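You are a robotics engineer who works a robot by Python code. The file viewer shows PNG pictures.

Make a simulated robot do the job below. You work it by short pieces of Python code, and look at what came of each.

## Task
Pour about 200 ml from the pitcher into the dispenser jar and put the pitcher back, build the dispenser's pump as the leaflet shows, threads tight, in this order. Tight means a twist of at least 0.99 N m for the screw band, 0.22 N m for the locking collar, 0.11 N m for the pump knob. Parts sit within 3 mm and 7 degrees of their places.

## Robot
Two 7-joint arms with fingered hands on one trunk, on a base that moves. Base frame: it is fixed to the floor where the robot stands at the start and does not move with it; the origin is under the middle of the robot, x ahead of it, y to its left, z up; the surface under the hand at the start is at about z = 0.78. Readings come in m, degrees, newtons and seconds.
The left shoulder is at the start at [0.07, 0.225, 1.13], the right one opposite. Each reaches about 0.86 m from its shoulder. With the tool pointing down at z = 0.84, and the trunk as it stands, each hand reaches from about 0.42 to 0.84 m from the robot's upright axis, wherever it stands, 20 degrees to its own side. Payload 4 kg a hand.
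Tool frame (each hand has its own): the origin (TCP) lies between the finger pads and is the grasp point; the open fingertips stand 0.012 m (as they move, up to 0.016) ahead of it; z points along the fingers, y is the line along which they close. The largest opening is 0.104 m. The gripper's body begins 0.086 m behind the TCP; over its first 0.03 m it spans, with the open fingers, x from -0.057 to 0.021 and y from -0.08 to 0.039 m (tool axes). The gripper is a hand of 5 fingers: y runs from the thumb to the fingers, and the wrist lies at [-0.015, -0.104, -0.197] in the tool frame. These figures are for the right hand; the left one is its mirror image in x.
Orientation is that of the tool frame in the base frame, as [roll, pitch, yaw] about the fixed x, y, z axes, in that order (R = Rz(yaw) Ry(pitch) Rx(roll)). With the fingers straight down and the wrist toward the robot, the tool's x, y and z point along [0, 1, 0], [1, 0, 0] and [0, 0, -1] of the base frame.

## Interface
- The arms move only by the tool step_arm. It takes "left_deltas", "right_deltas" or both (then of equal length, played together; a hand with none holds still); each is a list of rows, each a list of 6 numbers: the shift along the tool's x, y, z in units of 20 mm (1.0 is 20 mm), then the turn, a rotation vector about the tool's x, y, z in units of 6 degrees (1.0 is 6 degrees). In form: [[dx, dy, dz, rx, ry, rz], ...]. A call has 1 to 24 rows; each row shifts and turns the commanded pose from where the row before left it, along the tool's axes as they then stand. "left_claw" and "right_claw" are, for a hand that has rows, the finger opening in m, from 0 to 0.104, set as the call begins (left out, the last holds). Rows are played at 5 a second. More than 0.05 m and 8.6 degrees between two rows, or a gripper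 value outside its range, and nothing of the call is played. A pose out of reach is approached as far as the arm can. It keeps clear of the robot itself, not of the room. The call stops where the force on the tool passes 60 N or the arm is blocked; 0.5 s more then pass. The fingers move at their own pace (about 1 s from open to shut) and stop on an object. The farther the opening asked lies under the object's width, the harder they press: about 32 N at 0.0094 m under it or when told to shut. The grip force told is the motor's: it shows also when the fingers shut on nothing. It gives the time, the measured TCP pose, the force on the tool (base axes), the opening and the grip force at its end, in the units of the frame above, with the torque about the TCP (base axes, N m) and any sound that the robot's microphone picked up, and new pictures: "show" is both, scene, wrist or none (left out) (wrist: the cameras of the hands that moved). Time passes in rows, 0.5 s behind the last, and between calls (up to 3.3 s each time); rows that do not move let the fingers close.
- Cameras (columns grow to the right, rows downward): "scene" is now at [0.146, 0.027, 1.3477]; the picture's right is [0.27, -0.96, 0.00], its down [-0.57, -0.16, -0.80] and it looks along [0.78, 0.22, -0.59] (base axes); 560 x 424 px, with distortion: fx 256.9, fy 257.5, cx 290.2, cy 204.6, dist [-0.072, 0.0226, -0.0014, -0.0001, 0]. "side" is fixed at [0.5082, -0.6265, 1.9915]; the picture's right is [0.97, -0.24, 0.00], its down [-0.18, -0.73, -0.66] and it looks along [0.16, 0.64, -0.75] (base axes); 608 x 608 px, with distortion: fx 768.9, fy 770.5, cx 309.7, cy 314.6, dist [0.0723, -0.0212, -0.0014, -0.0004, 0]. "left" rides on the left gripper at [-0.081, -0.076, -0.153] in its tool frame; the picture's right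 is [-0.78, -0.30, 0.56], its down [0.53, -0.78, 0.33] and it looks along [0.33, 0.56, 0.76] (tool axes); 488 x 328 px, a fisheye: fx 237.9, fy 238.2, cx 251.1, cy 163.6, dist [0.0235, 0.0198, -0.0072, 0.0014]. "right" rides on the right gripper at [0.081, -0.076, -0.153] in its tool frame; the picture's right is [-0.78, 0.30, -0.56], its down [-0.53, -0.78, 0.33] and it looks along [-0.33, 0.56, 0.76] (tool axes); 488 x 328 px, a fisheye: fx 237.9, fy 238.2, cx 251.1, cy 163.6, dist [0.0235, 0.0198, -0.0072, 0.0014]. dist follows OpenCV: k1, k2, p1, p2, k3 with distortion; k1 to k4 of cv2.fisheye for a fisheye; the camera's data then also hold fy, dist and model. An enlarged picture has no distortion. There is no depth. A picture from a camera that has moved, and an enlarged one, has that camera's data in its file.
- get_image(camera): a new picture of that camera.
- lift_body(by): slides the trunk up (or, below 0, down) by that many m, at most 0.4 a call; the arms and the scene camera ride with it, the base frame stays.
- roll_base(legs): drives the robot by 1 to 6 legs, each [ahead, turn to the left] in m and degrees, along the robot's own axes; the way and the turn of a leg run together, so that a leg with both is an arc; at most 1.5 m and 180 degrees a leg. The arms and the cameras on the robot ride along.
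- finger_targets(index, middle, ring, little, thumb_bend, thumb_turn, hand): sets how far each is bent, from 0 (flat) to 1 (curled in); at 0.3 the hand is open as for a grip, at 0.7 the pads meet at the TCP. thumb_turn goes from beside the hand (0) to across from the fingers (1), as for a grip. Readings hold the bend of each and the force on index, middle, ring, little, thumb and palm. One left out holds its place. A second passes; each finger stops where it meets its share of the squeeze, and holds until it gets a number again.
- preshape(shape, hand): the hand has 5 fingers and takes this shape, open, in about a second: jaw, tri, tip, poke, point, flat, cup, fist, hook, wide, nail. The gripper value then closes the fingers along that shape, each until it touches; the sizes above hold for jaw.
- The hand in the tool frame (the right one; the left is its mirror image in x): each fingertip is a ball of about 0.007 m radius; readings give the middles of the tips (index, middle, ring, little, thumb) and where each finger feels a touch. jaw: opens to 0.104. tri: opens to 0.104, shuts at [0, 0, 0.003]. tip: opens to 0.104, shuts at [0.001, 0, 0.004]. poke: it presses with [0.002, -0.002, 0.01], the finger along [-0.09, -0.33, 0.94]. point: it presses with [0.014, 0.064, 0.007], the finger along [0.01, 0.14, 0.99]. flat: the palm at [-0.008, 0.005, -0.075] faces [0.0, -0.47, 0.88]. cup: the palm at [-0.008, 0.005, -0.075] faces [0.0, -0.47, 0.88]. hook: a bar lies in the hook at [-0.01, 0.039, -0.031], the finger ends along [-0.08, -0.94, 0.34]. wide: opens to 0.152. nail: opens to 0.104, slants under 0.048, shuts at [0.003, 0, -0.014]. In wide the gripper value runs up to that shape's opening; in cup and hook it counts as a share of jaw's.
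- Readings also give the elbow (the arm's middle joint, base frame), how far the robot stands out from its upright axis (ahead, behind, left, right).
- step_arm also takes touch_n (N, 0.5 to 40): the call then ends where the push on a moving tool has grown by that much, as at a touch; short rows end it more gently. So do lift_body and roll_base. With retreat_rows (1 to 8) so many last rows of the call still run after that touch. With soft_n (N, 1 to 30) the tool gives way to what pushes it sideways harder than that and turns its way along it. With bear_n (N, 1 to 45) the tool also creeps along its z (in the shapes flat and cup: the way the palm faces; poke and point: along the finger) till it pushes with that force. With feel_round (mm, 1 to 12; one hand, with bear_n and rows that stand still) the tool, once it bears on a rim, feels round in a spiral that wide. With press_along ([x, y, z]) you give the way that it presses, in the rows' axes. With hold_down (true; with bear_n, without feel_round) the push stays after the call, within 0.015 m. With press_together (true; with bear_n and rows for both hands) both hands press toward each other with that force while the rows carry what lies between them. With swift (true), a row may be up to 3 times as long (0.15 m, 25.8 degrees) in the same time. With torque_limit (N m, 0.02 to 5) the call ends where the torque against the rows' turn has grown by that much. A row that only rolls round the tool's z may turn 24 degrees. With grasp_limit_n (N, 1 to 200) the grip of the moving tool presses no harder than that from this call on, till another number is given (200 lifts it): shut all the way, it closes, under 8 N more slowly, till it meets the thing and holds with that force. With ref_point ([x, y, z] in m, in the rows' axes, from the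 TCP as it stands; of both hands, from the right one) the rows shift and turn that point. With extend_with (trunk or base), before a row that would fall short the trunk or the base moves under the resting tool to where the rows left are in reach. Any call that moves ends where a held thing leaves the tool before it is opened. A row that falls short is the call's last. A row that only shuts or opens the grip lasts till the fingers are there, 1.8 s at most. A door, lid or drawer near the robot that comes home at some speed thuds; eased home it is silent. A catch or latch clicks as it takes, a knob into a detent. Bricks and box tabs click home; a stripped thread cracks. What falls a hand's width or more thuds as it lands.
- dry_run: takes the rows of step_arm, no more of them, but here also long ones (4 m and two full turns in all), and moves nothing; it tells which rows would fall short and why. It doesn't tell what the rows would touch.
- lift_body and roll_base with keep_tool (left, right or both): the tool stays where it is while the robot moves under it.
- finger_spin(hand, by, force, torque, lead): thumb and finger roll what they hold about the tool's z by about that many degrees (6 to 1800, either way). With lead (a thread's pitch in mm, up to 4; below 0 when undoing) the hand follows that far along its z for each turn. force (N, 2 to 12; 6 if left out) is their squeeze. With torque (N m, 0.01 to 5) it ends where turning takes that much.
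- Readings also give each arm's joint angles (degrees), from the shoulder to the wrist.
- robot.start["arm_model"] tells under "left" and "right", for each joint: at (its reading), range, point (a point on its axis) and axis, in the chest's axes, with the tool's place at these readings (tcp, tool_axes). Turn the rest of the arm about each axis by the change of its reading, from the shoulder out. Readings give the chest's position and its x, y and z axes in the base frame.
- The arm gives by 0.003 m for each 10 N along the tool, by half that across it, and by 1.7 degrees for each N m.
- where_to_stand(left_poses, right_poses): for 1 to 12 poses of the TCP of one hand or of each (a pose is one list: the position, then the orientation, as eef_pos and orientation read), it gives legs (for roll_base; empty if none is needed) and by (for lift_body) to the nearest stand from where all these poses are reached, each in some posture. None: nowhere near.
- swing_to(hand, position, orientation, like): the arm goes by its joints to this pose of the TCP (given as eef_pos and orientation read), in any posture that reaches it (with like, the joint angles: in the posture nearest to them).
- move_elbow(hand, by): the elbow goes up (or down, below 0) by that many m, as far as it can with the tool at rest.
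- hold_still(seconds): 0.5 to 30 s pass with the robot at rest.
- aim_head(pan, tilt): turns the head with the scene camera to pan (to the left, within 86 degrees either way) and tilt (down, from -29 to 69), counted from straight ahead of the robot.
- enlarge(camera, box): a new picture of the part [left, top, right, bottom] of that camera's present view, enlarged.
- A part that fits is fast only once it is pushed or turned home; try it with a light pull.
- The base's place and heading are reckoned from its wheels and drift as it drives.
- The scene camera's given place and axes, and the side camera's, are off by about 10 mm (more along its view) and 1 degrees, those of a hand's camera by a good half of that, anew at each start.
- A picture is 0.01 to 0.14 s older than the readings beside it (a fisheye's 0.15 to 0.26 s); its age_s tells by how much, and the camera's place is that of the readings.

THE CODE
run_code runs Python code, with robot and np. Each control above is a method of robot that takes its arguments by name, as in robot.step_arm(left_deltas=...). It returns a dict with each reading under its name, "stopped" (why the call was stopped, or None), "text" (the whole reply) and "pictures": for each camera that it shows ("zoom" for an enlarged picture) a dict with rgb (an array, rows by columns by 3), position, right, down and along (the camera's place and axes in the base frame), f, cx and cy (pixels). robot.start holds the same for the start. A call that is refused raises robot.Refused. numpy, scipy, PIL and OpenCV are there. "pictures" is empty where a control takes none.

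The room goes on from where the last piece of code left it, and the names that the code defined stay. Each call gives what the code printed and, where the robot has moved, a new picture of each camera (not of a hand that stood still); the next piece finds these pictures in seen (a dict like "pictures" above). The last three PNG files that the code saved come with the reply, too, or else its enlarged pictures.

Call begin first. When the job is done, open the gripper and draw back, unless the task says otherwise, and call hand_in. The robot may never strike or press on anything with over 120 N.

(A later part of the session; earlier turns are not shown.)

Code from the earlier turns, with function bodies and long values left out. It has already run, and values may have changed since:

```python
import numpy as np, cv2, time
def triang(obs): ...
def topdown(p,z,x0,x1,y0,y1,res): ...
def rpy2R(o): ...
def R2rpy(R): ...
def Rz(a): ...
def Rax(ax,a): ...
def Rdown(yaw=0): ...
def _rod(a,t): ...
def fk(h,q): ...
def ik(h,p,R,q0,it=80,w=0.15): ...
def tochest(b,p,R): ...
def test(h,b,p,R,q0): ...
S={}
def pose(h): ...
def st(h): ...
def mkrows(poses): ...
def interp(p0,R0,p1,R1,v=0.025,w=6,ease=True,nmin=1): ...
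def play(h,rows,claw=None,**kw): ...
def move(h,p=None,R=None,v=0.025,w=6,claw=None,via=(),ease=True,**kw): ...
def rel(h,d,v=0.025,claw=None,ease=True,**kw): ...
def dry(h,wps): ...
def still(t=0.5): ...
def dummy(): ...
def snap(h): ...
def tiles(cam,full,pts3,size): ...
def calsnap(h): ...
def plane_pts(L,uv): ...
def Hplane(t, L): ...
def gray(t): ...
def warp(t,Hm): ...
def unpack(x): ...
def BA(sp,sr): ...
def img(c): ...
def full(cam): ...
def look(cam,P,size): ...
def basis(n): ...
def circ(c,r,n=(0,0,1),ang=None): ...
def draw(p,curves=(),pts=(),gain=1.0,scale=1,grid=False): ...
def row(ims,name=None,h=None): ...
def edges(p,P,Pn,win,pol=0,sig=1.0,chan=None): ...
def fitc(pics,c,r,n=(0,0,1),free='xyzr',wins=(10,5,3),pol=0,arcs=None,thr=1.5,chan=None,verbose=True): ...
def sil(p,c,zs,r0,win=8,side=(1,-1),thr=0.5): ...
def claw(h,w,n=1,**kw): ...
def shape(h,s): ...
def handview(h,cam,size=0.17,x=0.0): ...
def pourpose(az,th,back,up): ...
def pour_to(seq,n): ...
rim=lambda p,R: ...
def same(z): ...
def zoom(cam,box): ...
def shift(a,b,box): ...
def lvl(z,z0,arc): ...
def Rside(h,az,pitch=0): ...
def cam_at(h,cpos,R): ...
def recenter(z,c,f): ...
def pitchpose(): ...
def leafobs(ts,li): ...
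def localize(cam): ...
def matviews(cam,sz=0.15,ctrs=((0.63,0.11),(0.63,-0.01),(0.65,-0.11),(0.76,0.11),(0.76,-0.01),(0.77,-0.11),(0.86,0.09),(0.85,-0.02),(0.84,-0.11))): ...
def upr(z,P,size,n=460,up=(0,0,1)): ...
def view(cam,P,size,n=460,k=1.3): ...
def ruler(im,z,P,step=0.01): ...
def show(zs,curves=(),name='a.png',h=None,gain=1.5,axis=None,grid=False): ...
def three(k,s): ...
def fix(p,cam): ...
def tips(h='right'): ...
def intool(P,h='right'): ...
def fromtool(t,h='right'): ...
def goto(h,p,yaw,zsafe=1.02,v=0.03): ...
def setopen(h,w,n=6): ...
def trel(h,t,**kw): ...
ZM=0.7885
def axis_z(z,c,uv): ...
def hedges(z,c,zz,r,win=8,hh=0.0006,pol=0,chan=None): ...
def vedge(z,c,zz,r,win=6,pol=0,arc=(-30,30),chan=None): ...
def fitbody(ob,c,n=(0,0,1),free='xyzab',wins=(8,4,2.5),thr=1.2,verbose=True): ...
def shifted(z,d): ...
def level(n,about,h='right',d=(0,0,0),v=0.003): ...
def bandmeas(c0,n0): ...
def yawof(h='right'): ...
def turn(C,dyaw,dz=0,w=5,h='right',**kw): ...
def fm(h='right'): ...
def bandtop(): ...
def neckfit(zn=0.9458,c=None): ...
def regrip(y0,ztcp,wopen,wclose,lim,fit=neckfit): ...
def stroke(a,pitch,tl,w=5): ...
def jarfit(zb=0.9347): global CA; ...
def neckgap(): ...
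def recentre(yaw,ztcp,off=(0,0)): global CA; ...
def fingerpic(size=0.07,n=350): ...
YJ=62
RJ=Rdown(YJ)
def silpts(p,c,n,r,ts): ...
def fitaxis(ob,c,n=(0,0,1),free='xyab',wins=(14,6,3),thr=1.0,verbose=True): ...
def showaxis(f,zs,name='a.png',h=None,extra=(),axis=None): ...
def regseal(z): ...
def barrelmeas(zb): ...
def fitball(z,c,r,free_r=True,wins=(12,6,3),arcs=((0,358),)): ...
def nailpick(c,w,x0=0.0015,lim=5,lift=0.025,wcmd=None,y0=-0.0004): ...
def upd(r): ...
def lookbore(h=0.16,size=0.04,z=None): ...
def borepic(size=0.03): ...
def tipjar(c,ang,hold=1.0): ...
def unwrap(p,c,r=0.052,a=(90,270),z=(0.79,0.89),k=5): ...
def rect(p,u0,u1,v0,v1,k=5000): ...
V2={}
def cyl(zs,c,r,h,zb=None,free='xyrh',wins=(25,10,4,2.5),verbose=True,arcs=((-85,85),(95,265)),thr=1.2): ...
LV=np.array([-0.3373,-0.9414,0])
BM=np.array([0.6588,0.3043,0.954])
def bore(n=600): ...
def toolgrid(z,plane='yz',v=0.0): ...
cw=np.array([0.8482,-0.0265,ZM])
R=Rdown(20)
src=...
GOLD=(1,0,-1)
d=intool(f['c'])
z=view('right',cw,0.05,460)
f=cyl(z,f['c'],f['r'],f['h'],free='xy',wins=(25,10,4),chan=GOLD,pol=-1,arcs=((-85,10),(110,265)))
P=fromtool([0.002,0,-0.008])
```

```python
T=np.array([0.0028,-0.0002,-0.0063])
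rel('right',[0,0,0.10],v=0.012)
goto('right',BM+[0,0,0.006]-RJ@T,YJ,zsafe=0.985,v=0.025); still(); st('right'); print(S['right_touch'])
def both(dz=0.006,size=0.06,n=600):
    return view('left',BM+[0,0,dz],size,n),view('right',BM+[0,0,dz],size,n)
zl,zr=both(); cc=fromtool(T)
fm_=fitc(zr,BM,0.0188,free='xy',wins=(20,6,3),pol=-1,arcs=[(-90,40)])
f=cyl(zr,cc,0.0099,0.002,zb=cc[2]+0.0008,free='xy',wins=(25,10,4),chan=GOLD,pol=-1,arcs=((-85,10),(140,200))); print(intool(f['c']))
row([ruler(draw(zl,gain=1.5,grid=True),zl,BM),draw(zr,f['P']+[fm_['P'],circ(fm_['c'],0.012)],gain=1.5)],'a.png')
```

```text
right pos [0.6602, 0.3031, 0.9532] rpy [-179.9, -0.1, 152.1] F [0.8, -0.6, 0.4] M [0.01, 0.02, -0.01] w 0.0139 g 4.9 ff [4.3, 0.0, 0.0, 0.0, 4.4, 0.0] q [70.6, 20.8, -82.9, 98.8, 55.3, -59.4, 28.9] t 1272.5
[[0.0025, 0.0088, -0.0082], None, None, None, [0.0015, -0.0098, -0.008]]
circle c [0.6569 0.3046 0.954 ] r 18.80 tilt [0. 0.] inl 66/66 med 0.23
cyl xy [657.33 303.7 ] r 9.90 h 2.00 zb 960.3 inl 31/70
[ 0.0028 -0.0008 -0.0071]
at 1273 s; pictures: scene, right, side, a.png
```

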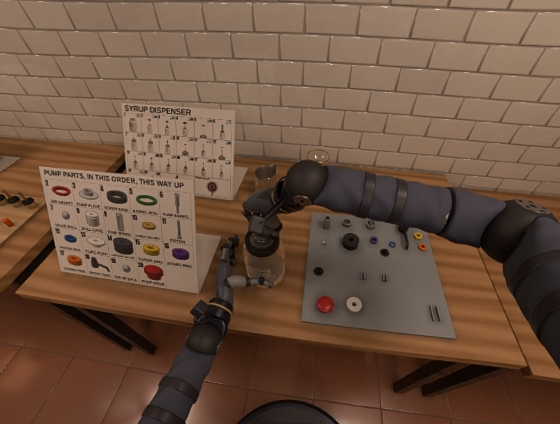

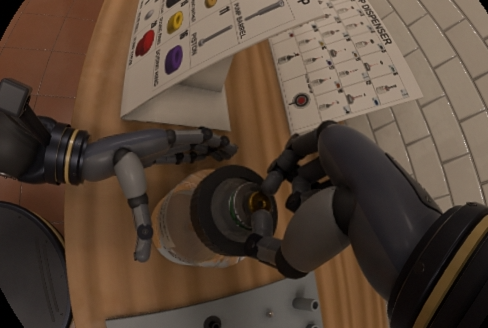

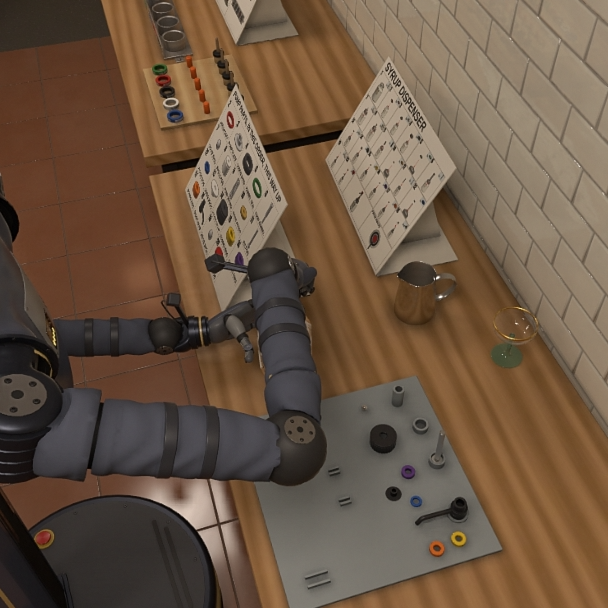

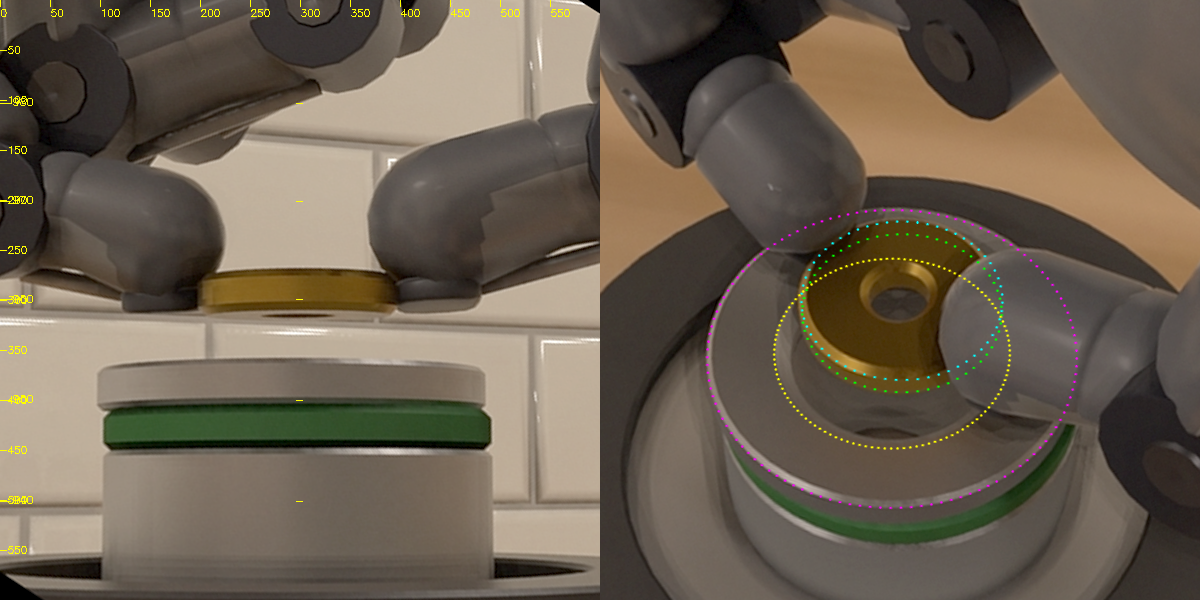

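```python
rel('right',-0.0007*LV+[0,0,-0.0042],v=0.001,ease=False,touch_n=1.5); still(); st('right')
def flangeL(zl):
    o,r,l=hedges(zl,BM,0.952,0.0188,win=22,hh=0.0004); zt=vedge(zl,BM+o*l,0.954,0.0185,win=12,arc=(-25,25),pol=0)
    return o,r,zt,l
def wmeas():
    zl,zr=both(0.002,0.05); o,r,zt,l=flangeL(zl); zb=fromtool(T)[2]+(zt-0.954)
    o2,r2,_=hedges(zl,BM,zb+0.0025,0.0099,win=20,hh=0.0004,chan=GOLD,pol=-1)
    z2=vedge(zl,BM+o2*l,zb+0.004,0.009,win=14,arc=(-35,35),chan=GOLD,pol=0)
    print('flange',round(o*1000,2),round(r*1000,2),round(zt,4),'washer',round(o2*1000,2),round(r2*1000,2),'top above flange',round((z2-zt)*1000,2))
    fm_=fitc(zr,BM,0.0188,free='xy',wins=(30,8,3),pol=-1,arcs=[(-90,40)])
    top=np.r_[fm_['c'][:2],0.954+z2-zt]
    fh=fitc(zr,top,0.004,free='xyr',wins=(14,6,3)); fo=fitc(zr,top,0.009,free='xy',wins=(14,6,3),arcs=[(-70,15)],pol=1)
    print('hole-mouth',(fh['c']-fm_['c'])*1000,'rim-mouth',(fo['c']-fm_['c'])*1000,'lateral by right cam',(fh['c']-fm_['c'])@l*1000)
    row([ruler(draw(zl,gain=1.5,grid=True),zl,BM),draw(zr,[fh['P'][::4],fo['P'][::2],fm_['P'],circ(fm_['c'],0.012)],gain=1.5)],'a.png')
wmeas()
```

```text
right pos [0.6609, 0.303, 0.9493] rpy [-179.9, -0.1, 152.1] F [0.3, 1.6, 0.2] M [0.0, -0.01, -0.01] w 0.0139 g 4.6 ff [4.3, 0.0, 0.0, 0.1, 4.3, 0.0] q [70.2, 20.7, -83.1, 98.5, 55.0, -59.0, 28.8] t 1274.2
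flange -0.82 19.21 0.9536 washer -0.44 9.84 top above flange 4.63
circle c [0.657  0.3044 0.954 ] r 18.80 tilt [0. 0.] inl 66/66 med 0.23
circle c [0.6586 0.3041 0.9586] r 3.86 tilt [0. 0.] inl 168/178 med 0.38
circle c [0.6583 0.3041 0.9586] r 9.00 tilt [0. 0.] inl 42/43 med 0.02
hole-mouth [ 1.5405 -0.2802  4.6275] rim-mouth [ 1.2613 -0.2945  4.6275] lateral by right cam -0.26029768774708983
at 1274 s; pictures: scene, right, side, a.png
```

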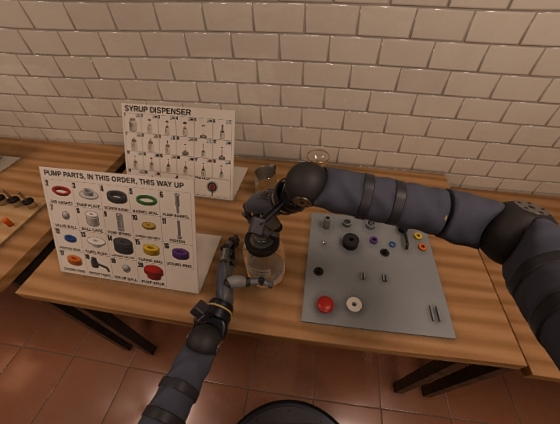

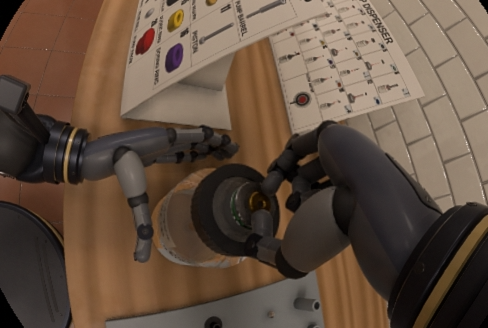

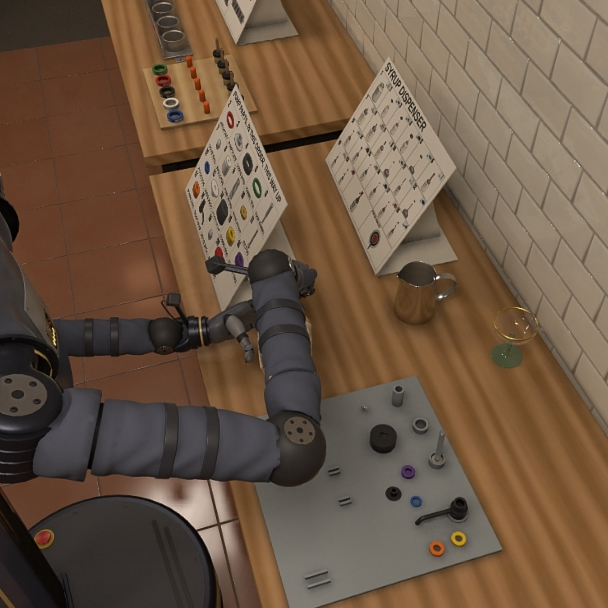

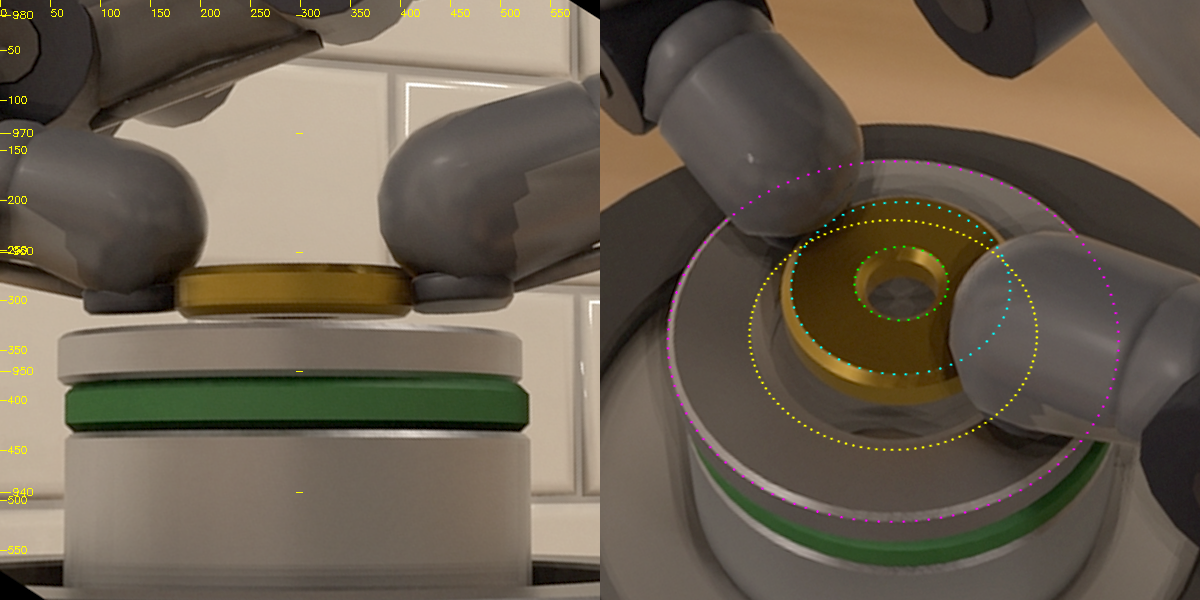

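```python
def mouthR(zr,arcs=[(-100,25)]):
    fm_=fitc(zr,BM-[0,0,0.0007],0.019,free='xy',wins=(30,8,3),pol=-1,arcs=[(-90,40)],verbose=False)
    f=fitc(zr,np.r_[fm_['c'][:2],0.954],0.012,free='xy',wins=(9,4,2),arcs=arcs); print('flange-mouth',(fm_['c']-f['c'])[:2]*1000); return f
def wmeas():
    zl,zr=both(0.002,0.05); o,r,zt,l=flangeL(zl); zb=fromtool(T)[2]+(zt-0.954)
    o2,r2,_=hedges(zl,BM,zb+0.0025,0.0099,win=20,hh=0.0004,chan=GOLD,pol=-1)
    z2=vedge(zl,BM+o2*l,zb+0.004,0.009,win=14,arc=(-35,35),chan=GOLD,pol=0); z3=vedge(zl,BM+o2*l,z2-0.001,0.0099,win=6,arc=(-35,35))
    print('lateral (left cam) %.2f'%((o2-o)*1000),'top above flange',round((z2-zt)*1000,2),round((z3-zt)*1000,2))
    fm_=mouthR(zr)
    top=np.r_[fm_['c'][:2],0.954+z2-zt]
    fh=fitc(zr,top,0.0039,free='xy',wins=(20,6,3),verbose=False)
    d=fh['c']-fm_['c']; print('hole-mouth',d*1000,'lateral by right cam',d@l*1000)
    row([ruler(draw(zl,gain=1.5,grid=True),zl,BM),draw(zr,[fh['P'][::4],fm_['P'][::3]],gain=1.5)],'a.png'); return d,o2-o
rel('right',[-0.0008,0.0004,0]); still(); d,lat=wmeas()
```

```text
Traceback (most recent call last):
  File "code139", line 14, in <module>
    rel('right',[-0.0008,0.0004,0]); still(); d,lat=wmeas()
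                                                    ~~~~~^^
  File "code139", line 7, in wmeas
    z2=vedge(zl,BM+o2*l,zb+0.004,0.009,win=14,arc=(-35,35),chan=GOLD,pol=0); z3=vedge(zl,BM+o2*l,z2-0.001,0.0099,win=6,arc=(-35,35))
ValueError: need at least one array to concatenate
at 1275 s; pictures: scene, side, 1362_zoom.png, 1364_zoom.png
```

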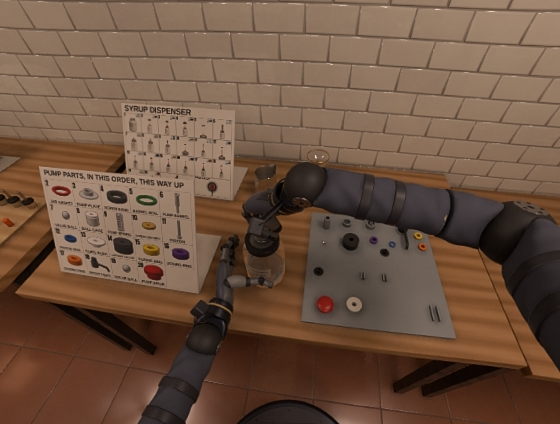

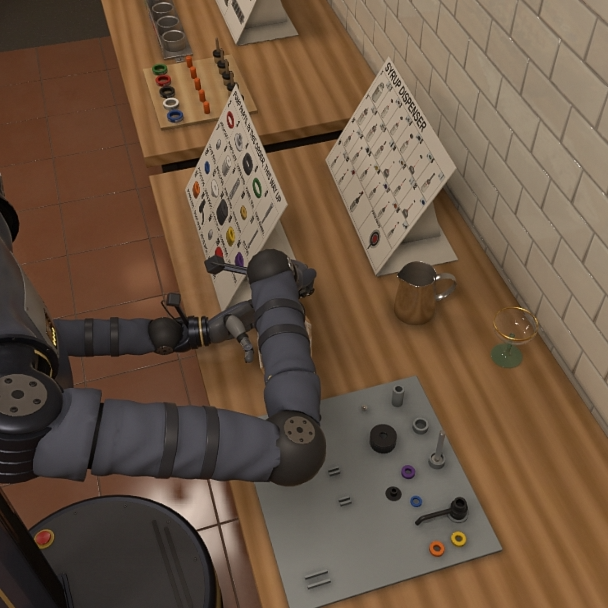

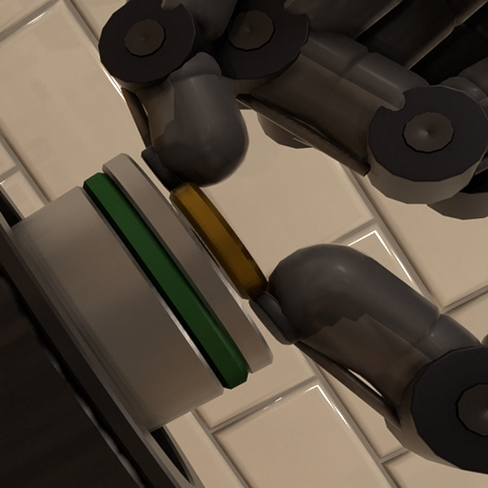

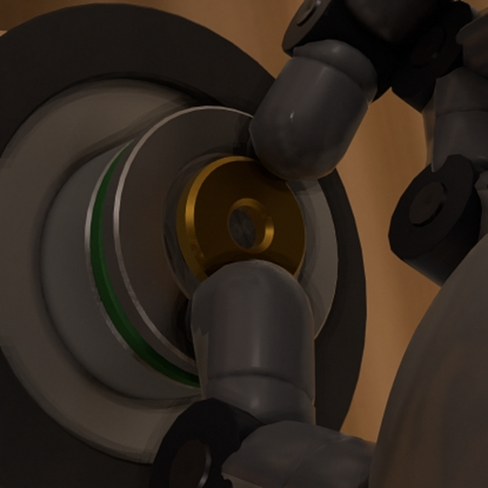

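```python
def wmeas():
    zl,zr=both(0.002,0.05); o,r,zt,l=flangeL(zl); zb=fromtool(T)[2]+(zt-0.954)
    o2,r2,_=hedges(zl,BM,max(zb,zt)+0.0022,0.0099,win=20,hh=0.0004,chan=GOLD,pol=-1)
    z2=vedge(zl,BM+o2*l,zb+0.004,0.009,win=18,arc=(-35,35),chan=(1,1,1),pol=0)
    print('lateral (left cam) %.2f'%((o2-o)*1000),'top above flange',round((z2-zt)*1000,2))
    fm_=mouthR(zr)
    top=np.r_[fm_['c'][:2],0.954+z2-zt]
    fh=fitc(zr,top,0.0039,free='xy',wins=(20,6,3),verbose=False)
    d=fh['c']-fm_['c']; print('hole-mouth',d*1000,'lateral by right cam',d@l*1000)
    row([ruler(draw(zl,gain=1.5,grid=True),zl,BM),draw(zr,[fh['P'][::4],fm_['P'][::3]],gain=1.5)],'a.png'); return d,o2-o
rel('right',[0,0,-0.0011],v=0.0004,ease=False,touch_n=1.0); still(); st('right'); print(S['right_mean force']); d,lat=wmeas()
```

```text
right pos [0.6603, 0.3037, 0.9494] rpy [-179.9, -0.1, 152.1] F [-0.5, 0.4, 1.1] M [-0.01, 0.04, 0.03] w 0.0139 g 4.9 ff [4.7, 0.1, 0.1, 0.2, 4.6, 0.0] q [70.1, 20.5, -83.2, 98.5, 54.7, -59.0, 29.0] t 1276.4
[-0.05, -0.14, -0.24]
lateral (left cam) 0.08 top above flange 4.34
circle c [0.6593 0.3047 0.954 ] r 12.00 tilt [0. 0.] inl 29/36 med 0.45
flange-mouth [-0.4082 -0.0967]
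hole-mouth [-1.2063  0.3327  4.3411] lateral by right cam 0.09661785193408207
at 1276 s; pictures: scene, side, a.png
```

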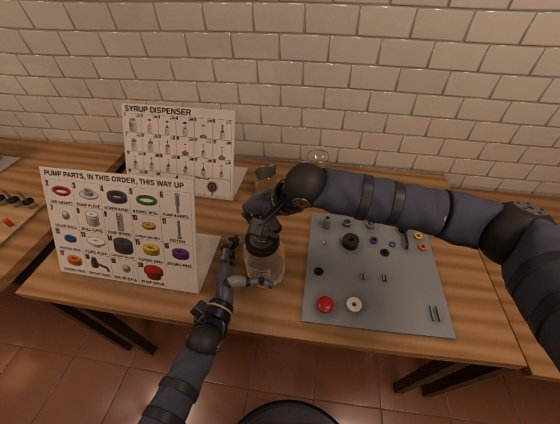

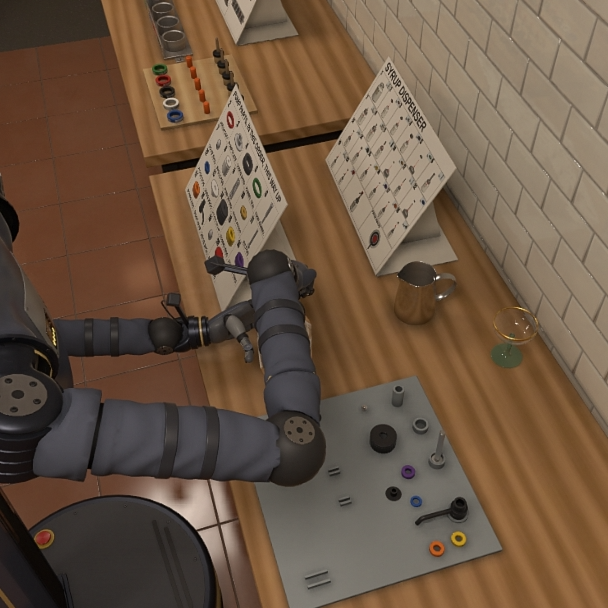

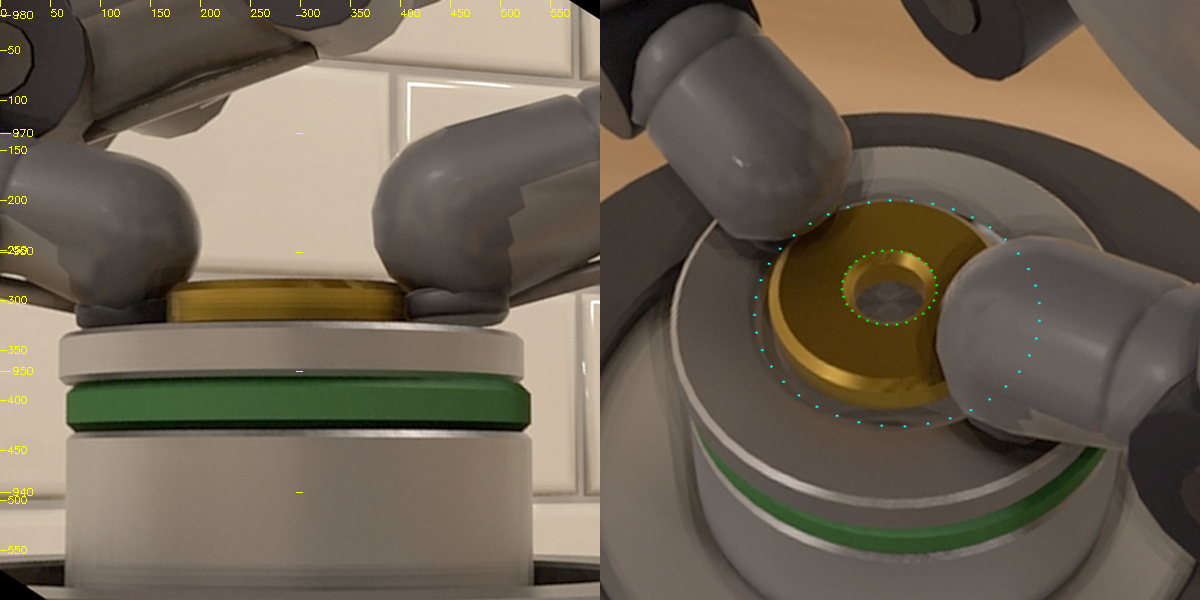

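```python
rel('right',[0.0008,-0.0005,0.0003]); still(); rel('right',[0,0,-0.0003]); still(); print(S['right_mean force']); d,lat=wmeas()
```

```text
[0.24, -0.57, -0.05]
lateral (left cam) 0.15 top above flange 3.88
circle c [0.6589 0.3035 0.954 ] r 12.00 tilt [0. 0.] inl 38/43 med 0.44
flange-mouth [-0.55    0.5749]
hole-mouth [0.1438 0.3406 3.8783] lateral by right cam -0.36919889664121985
at 1279 s; pictures: scene, side, a.png
```

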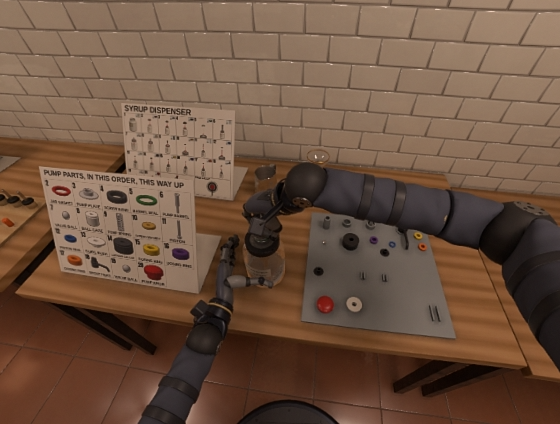

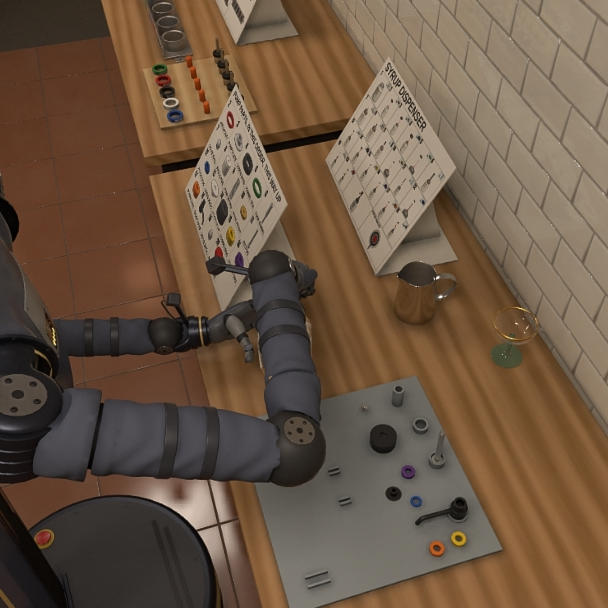

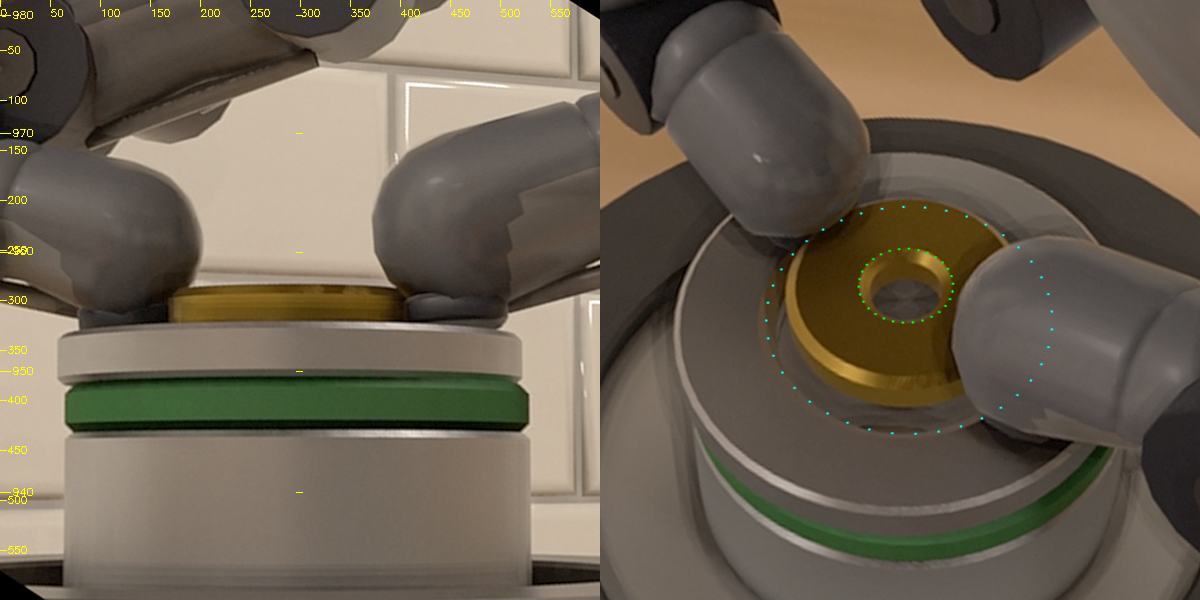

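```python
S['heard']=None; claw('right',0.03,6); print(S.get('heard')); 
zr=view('right',BM,0.05,500)
rel('right',[0,0,0.03],v=0.01); lookbore(0.19)
z,c_=bore(); f=fitc(z,np.r_[c_[:2],0.928],0.0039,free='xyrab',wins=(30,8,3)); f2=fitc(z,f['c'],0.0099,free='xyz',wins=(14,6,3),chan=GOLD,pol=-1)
row([draw(zr,gain=1.8),draw(z,[f['P'][::4],f2['P'][::4]],gain=2.2)],'a.png')
```

```text
None
circle c [0.6577 0.3049 0.954 ] r 12.00 tilt [0. 0.] inl 179/180 med 0.58
circle c [0.6577 0.3048 0.928 ] r 3.58 tilt [ 61.  -26.8] inl 98/127 med 0.30
circle c [0.6582 0.3045 0.9223] r 9.90 tilt [0. 0.] inl 48/76 med 0.64
at 1284 s; pictures: scene, right, side, a.png
```

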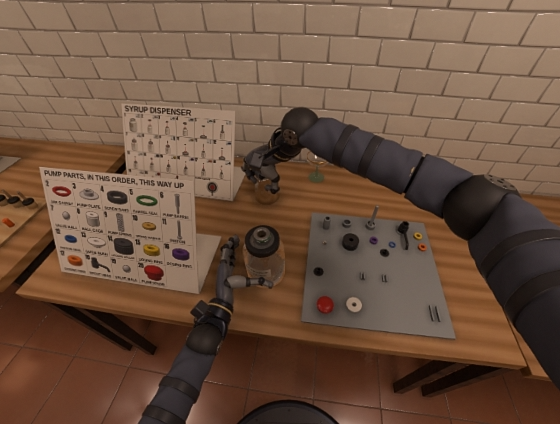

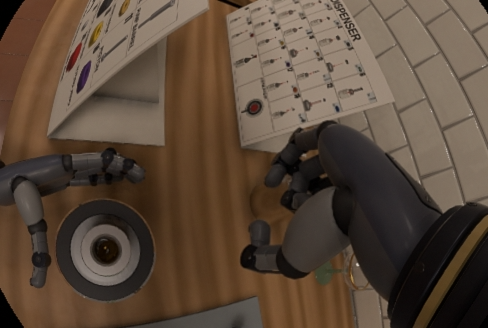

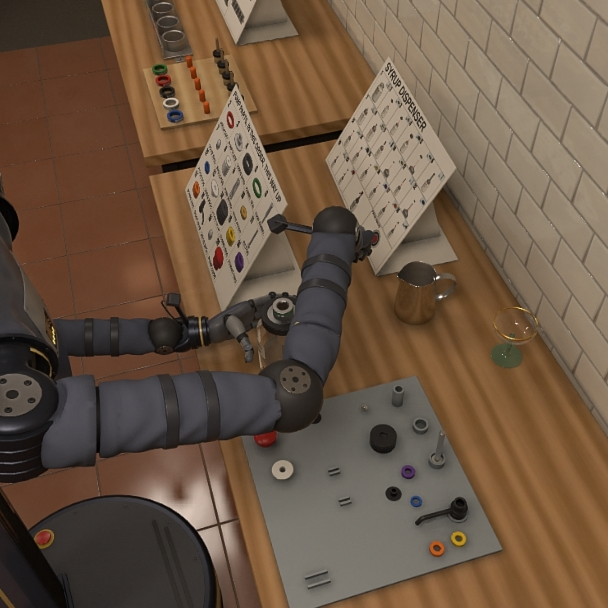

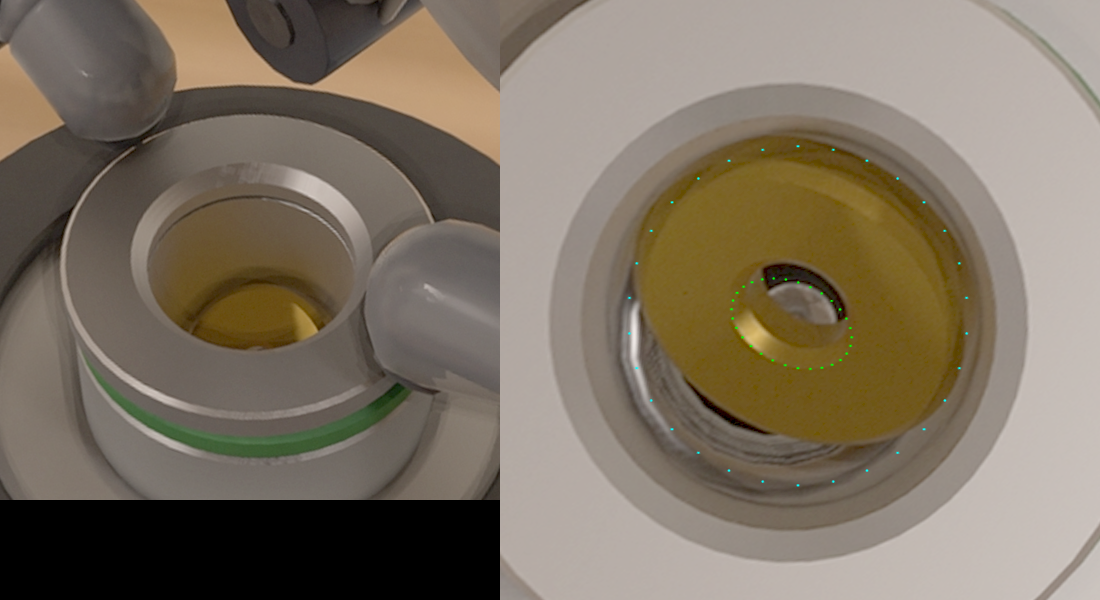

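```python
shape('right','tip'); claw('right',0.03,6,grasp_limit_n=10)
cp=np.array([0.8705,0.0187,0.8853])
goto('right',cp+[0,0,0.02]-RJ@[0.0015,0,0],YJ,zsafe=0.99); still(); st('right')
z=view('right',cp-[0,0,0.04],0.12,700)
hp=cyl(z,cp,0.014,0.015,arcs=((-85,85),),free='xyr',wins=(14,4,2.5))
z2=view('right',cp,0.03,400); ft=fitc(z2,cp-[0,0,0.001],0.005,free='xyr',arcs=[(90,270)],wins=(40,14,6,3)); print(intool(ft['c']),intool(hp['c']))
show([z,z2,view('right',np.r_[cp[:2],0.80],0.04,400)],[hp['P'][0],ft['P'][::3]],grid=True)
```

```text
right pos [0.8722, 0.0166, 0.9068] rpy [179.9, 0.1, 152.1] F [0.7, 0.1, -0.7] M [-0.04, 0.02, -0.04] w 0.029 g 0.2 ff [0.0, 0.0, 0.1, 0.0, 0.0, 0.1] q [64.1, 38.4, -66.4, 58.5, 94.1, -56.1, -43.9] t 1292.6
cyl xy [871.41  19.27] r 14.70 h 15.00 zb 788.5 inl 84/85
circle c [0.8732 0.0196 0.8843] r 3.70 tilt [0. 0.] inl 46/78 med 0.90
[0.0005 0.003  0.0225] [0.0022 0.0018 0.1183]
at 1293 s; pictures: scene, right, side, a.png
```

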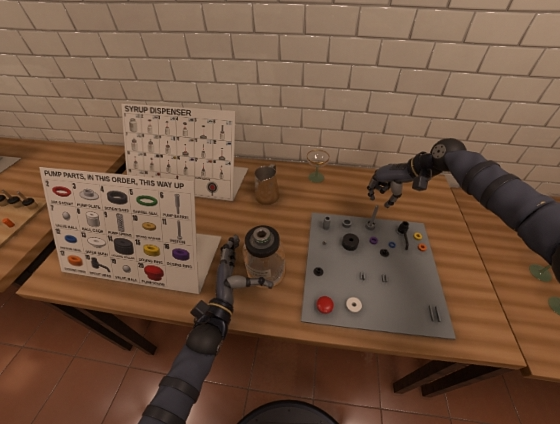

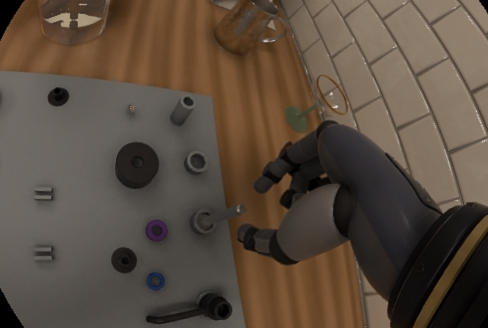

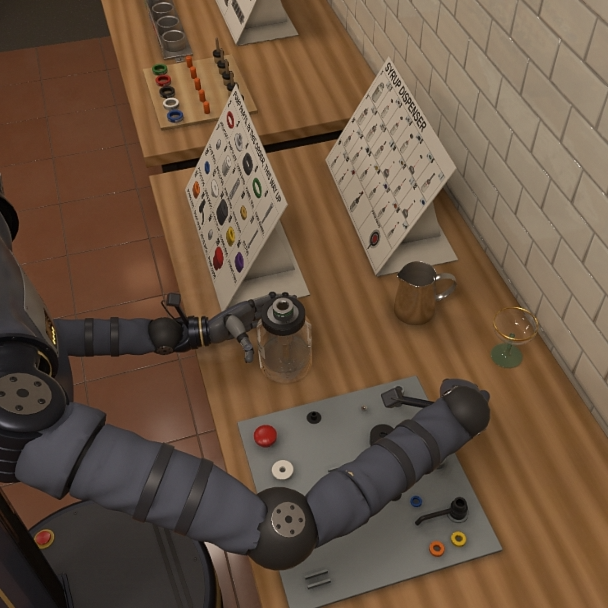

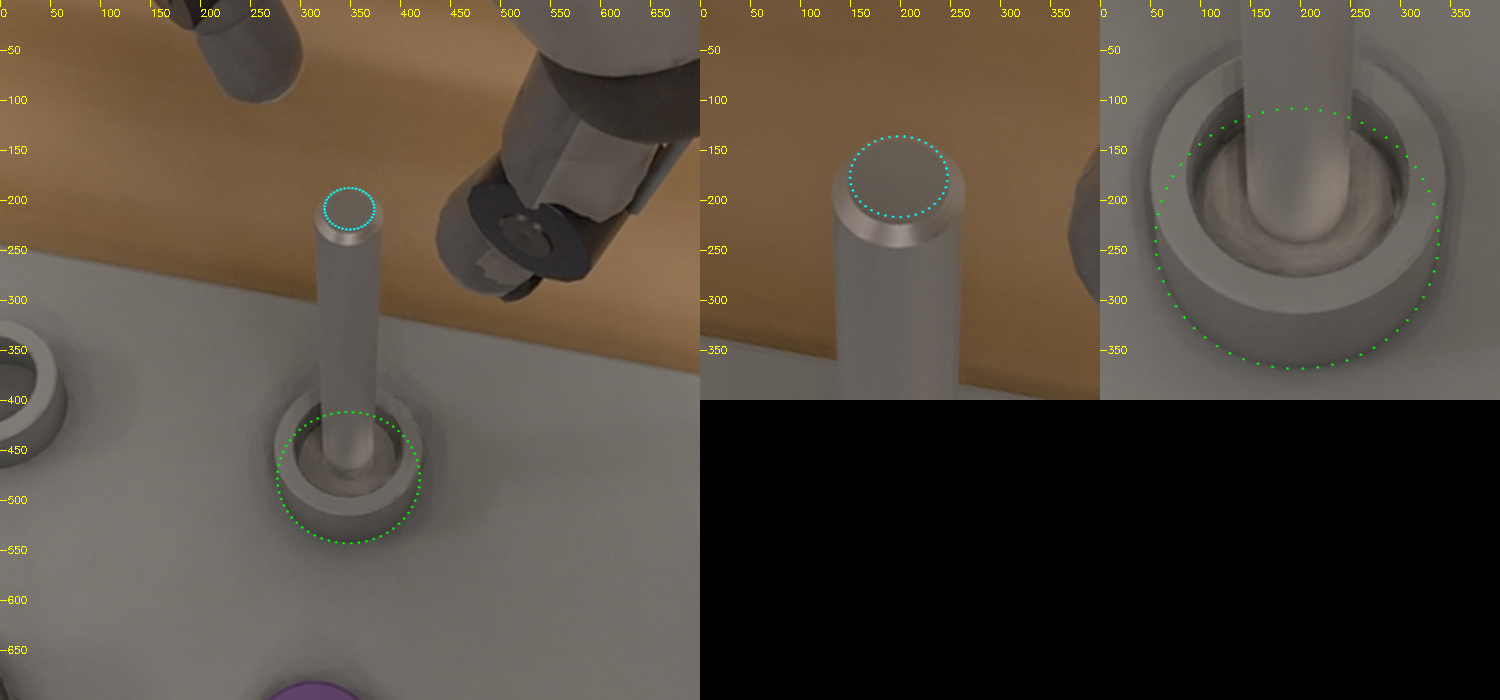

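```python
trel('right',[0.0006,0.0021,0]); rel('right',[0,0,0.8815-0.9062],v=0.004,touch_n=2); still(); m0=np.array(S['right_mean force'])
zp=pose('right')[0][2]
claw('right',0.0,9,grasp_limit_n=10); st('right'); print(tips()[[0,4]].tolist(),S['right_touch'])
rel('right',[0,0,0.03],v=0.003,touch_n=5); still(1); st('right'); print(tips()[[0,4]].tolist(),S['right_touch'],np.array(S['right_mean force'])-m0)
P=fromtool([0.001,0,0.045]); show([view('right',P,0.11,600),view('scene',P,0.16,600)],grid=True)
```

```text
right pos [0.8724, 0.0208, 0.8804] rpy [179.9, 0.2, 152.3] F [-0.6, 0.2, 0.1] M [-0.03, -0.01, 0.01] w 0.0058 g 10.2 ff [9.5, 0.0, 0.0, 0.1, 8.9, 0.1] q [63.2, 37.0, -68.4, 55.7, 95.9, -53.4, -46.3] t 1298.8
[[0.0014, 0.0103, 0.004], [0.0006, -0.0093, 0.0033]] [[0.0016, 0.0065, 0.004], None, None, None, [0.0022, -0.0045, 0.0031]]
right pos [0.8723, 0.0188, 0.9094] rpy [179.9, 0.2, 152.3] F [1.1, 0.3, 0.5] M [0.01, 0.01, -0.06] w 0.0036 g 9.6 ff [9.0, 0.1, 0.0, 0.1, 8.3, 0.0] q [65.3, 38.7, -67.9, 58.9, 95.0, -55.9, -43.2] t 1302.7
[[0.0025, 0.0099, 0.0045], [-0.0008, -0.0103, 0.0033]] [[0.0029, 0.0049, 0.0037], None, None, None, [0.0025, -0.0045, 0.0031]] [-0.02  0.31 -0.31]
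at 1303 s; pictures: scene, right, side, a.png
```

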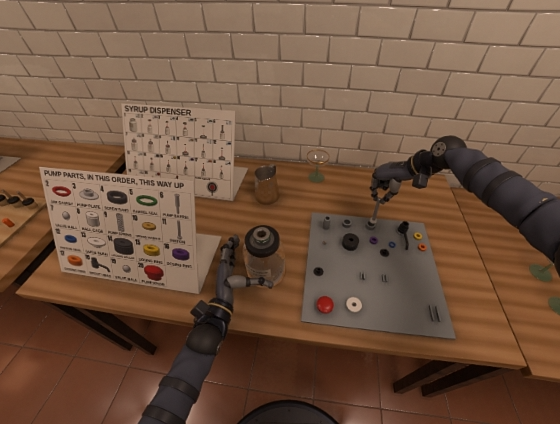

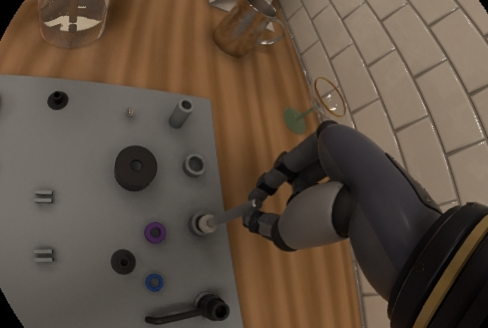

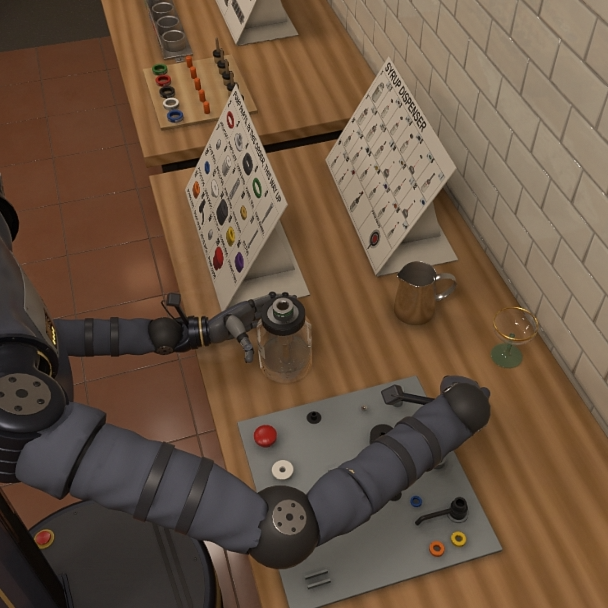

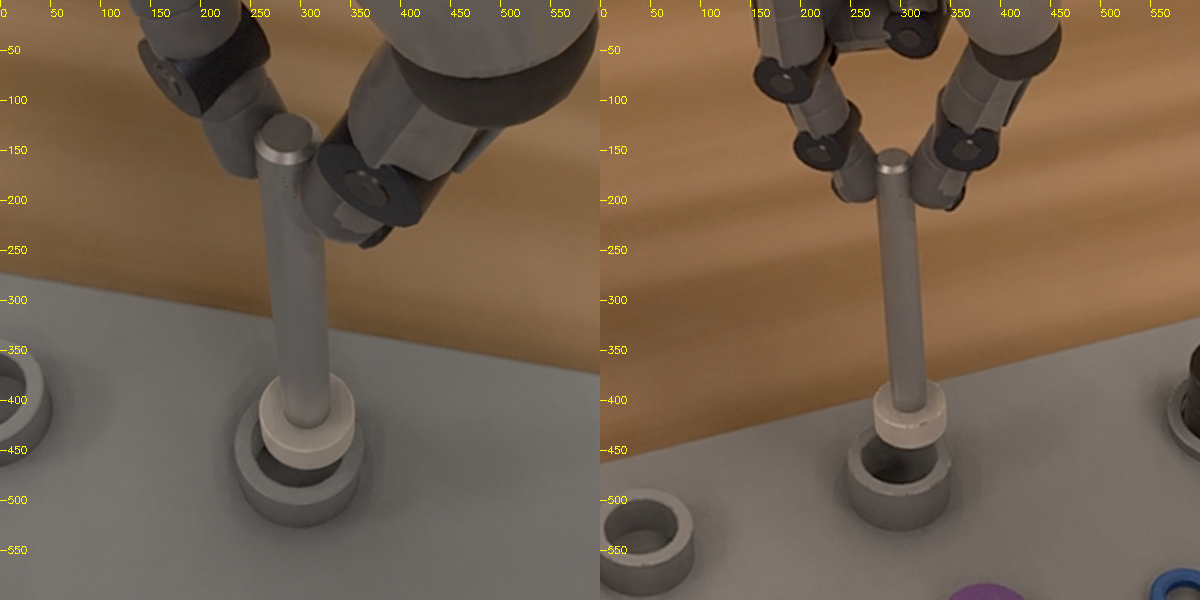

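```python
T=np.array([0.002,-0.003,0.092])
goto('right',BM+[0,0,0.012]-RJ@T,YJ,zsafe=1.07,v=0.025); still(); st('right'); print(S['right_touch'])
def rodviews(zc,size=0.13,n=640): return [view(c_,np.r_[BM[:2],zc],size,n) for c_ in ('left','right','scene')]
zs=rodviews(1.005); cb=fromtool(T)
f=fitaxis([(z,0.005,0.015,0.07) for z in zs[:2]],cb,fromtool([0.002,0,0.004])-cb,wins=(20,8,3))
showaxis(f,zs,h=500,axis=BM)
```

```text
right pos [0.6638, 0.3079, 1.0601] rpy [-179.7, -0.2, 151.6] F [-0.6, -0.2, -0.2] M [-0.01, 0.0, -0.03] w 0.005 g 4.5 ff [4.4, 0.1, 0.0, 0.0, 4.2, 0.0] q [81.1, 19.5, -77.6, 99.7, 66.2, -67.9, 29.1] t 1309.7
[[0.001, 0.0048, 0.0035], None, None, None, [0.0019, -0.0038, 0.0025]]
axis c [664.26 307.74 968.12] tilt [0.88 1.77] dr [0.03 0.09] res [(30, 0.0), (30, 0.0), (30, 0.1), (28, 0.1)]
at 1310 s; pictures: scene, right, side, a.png
```

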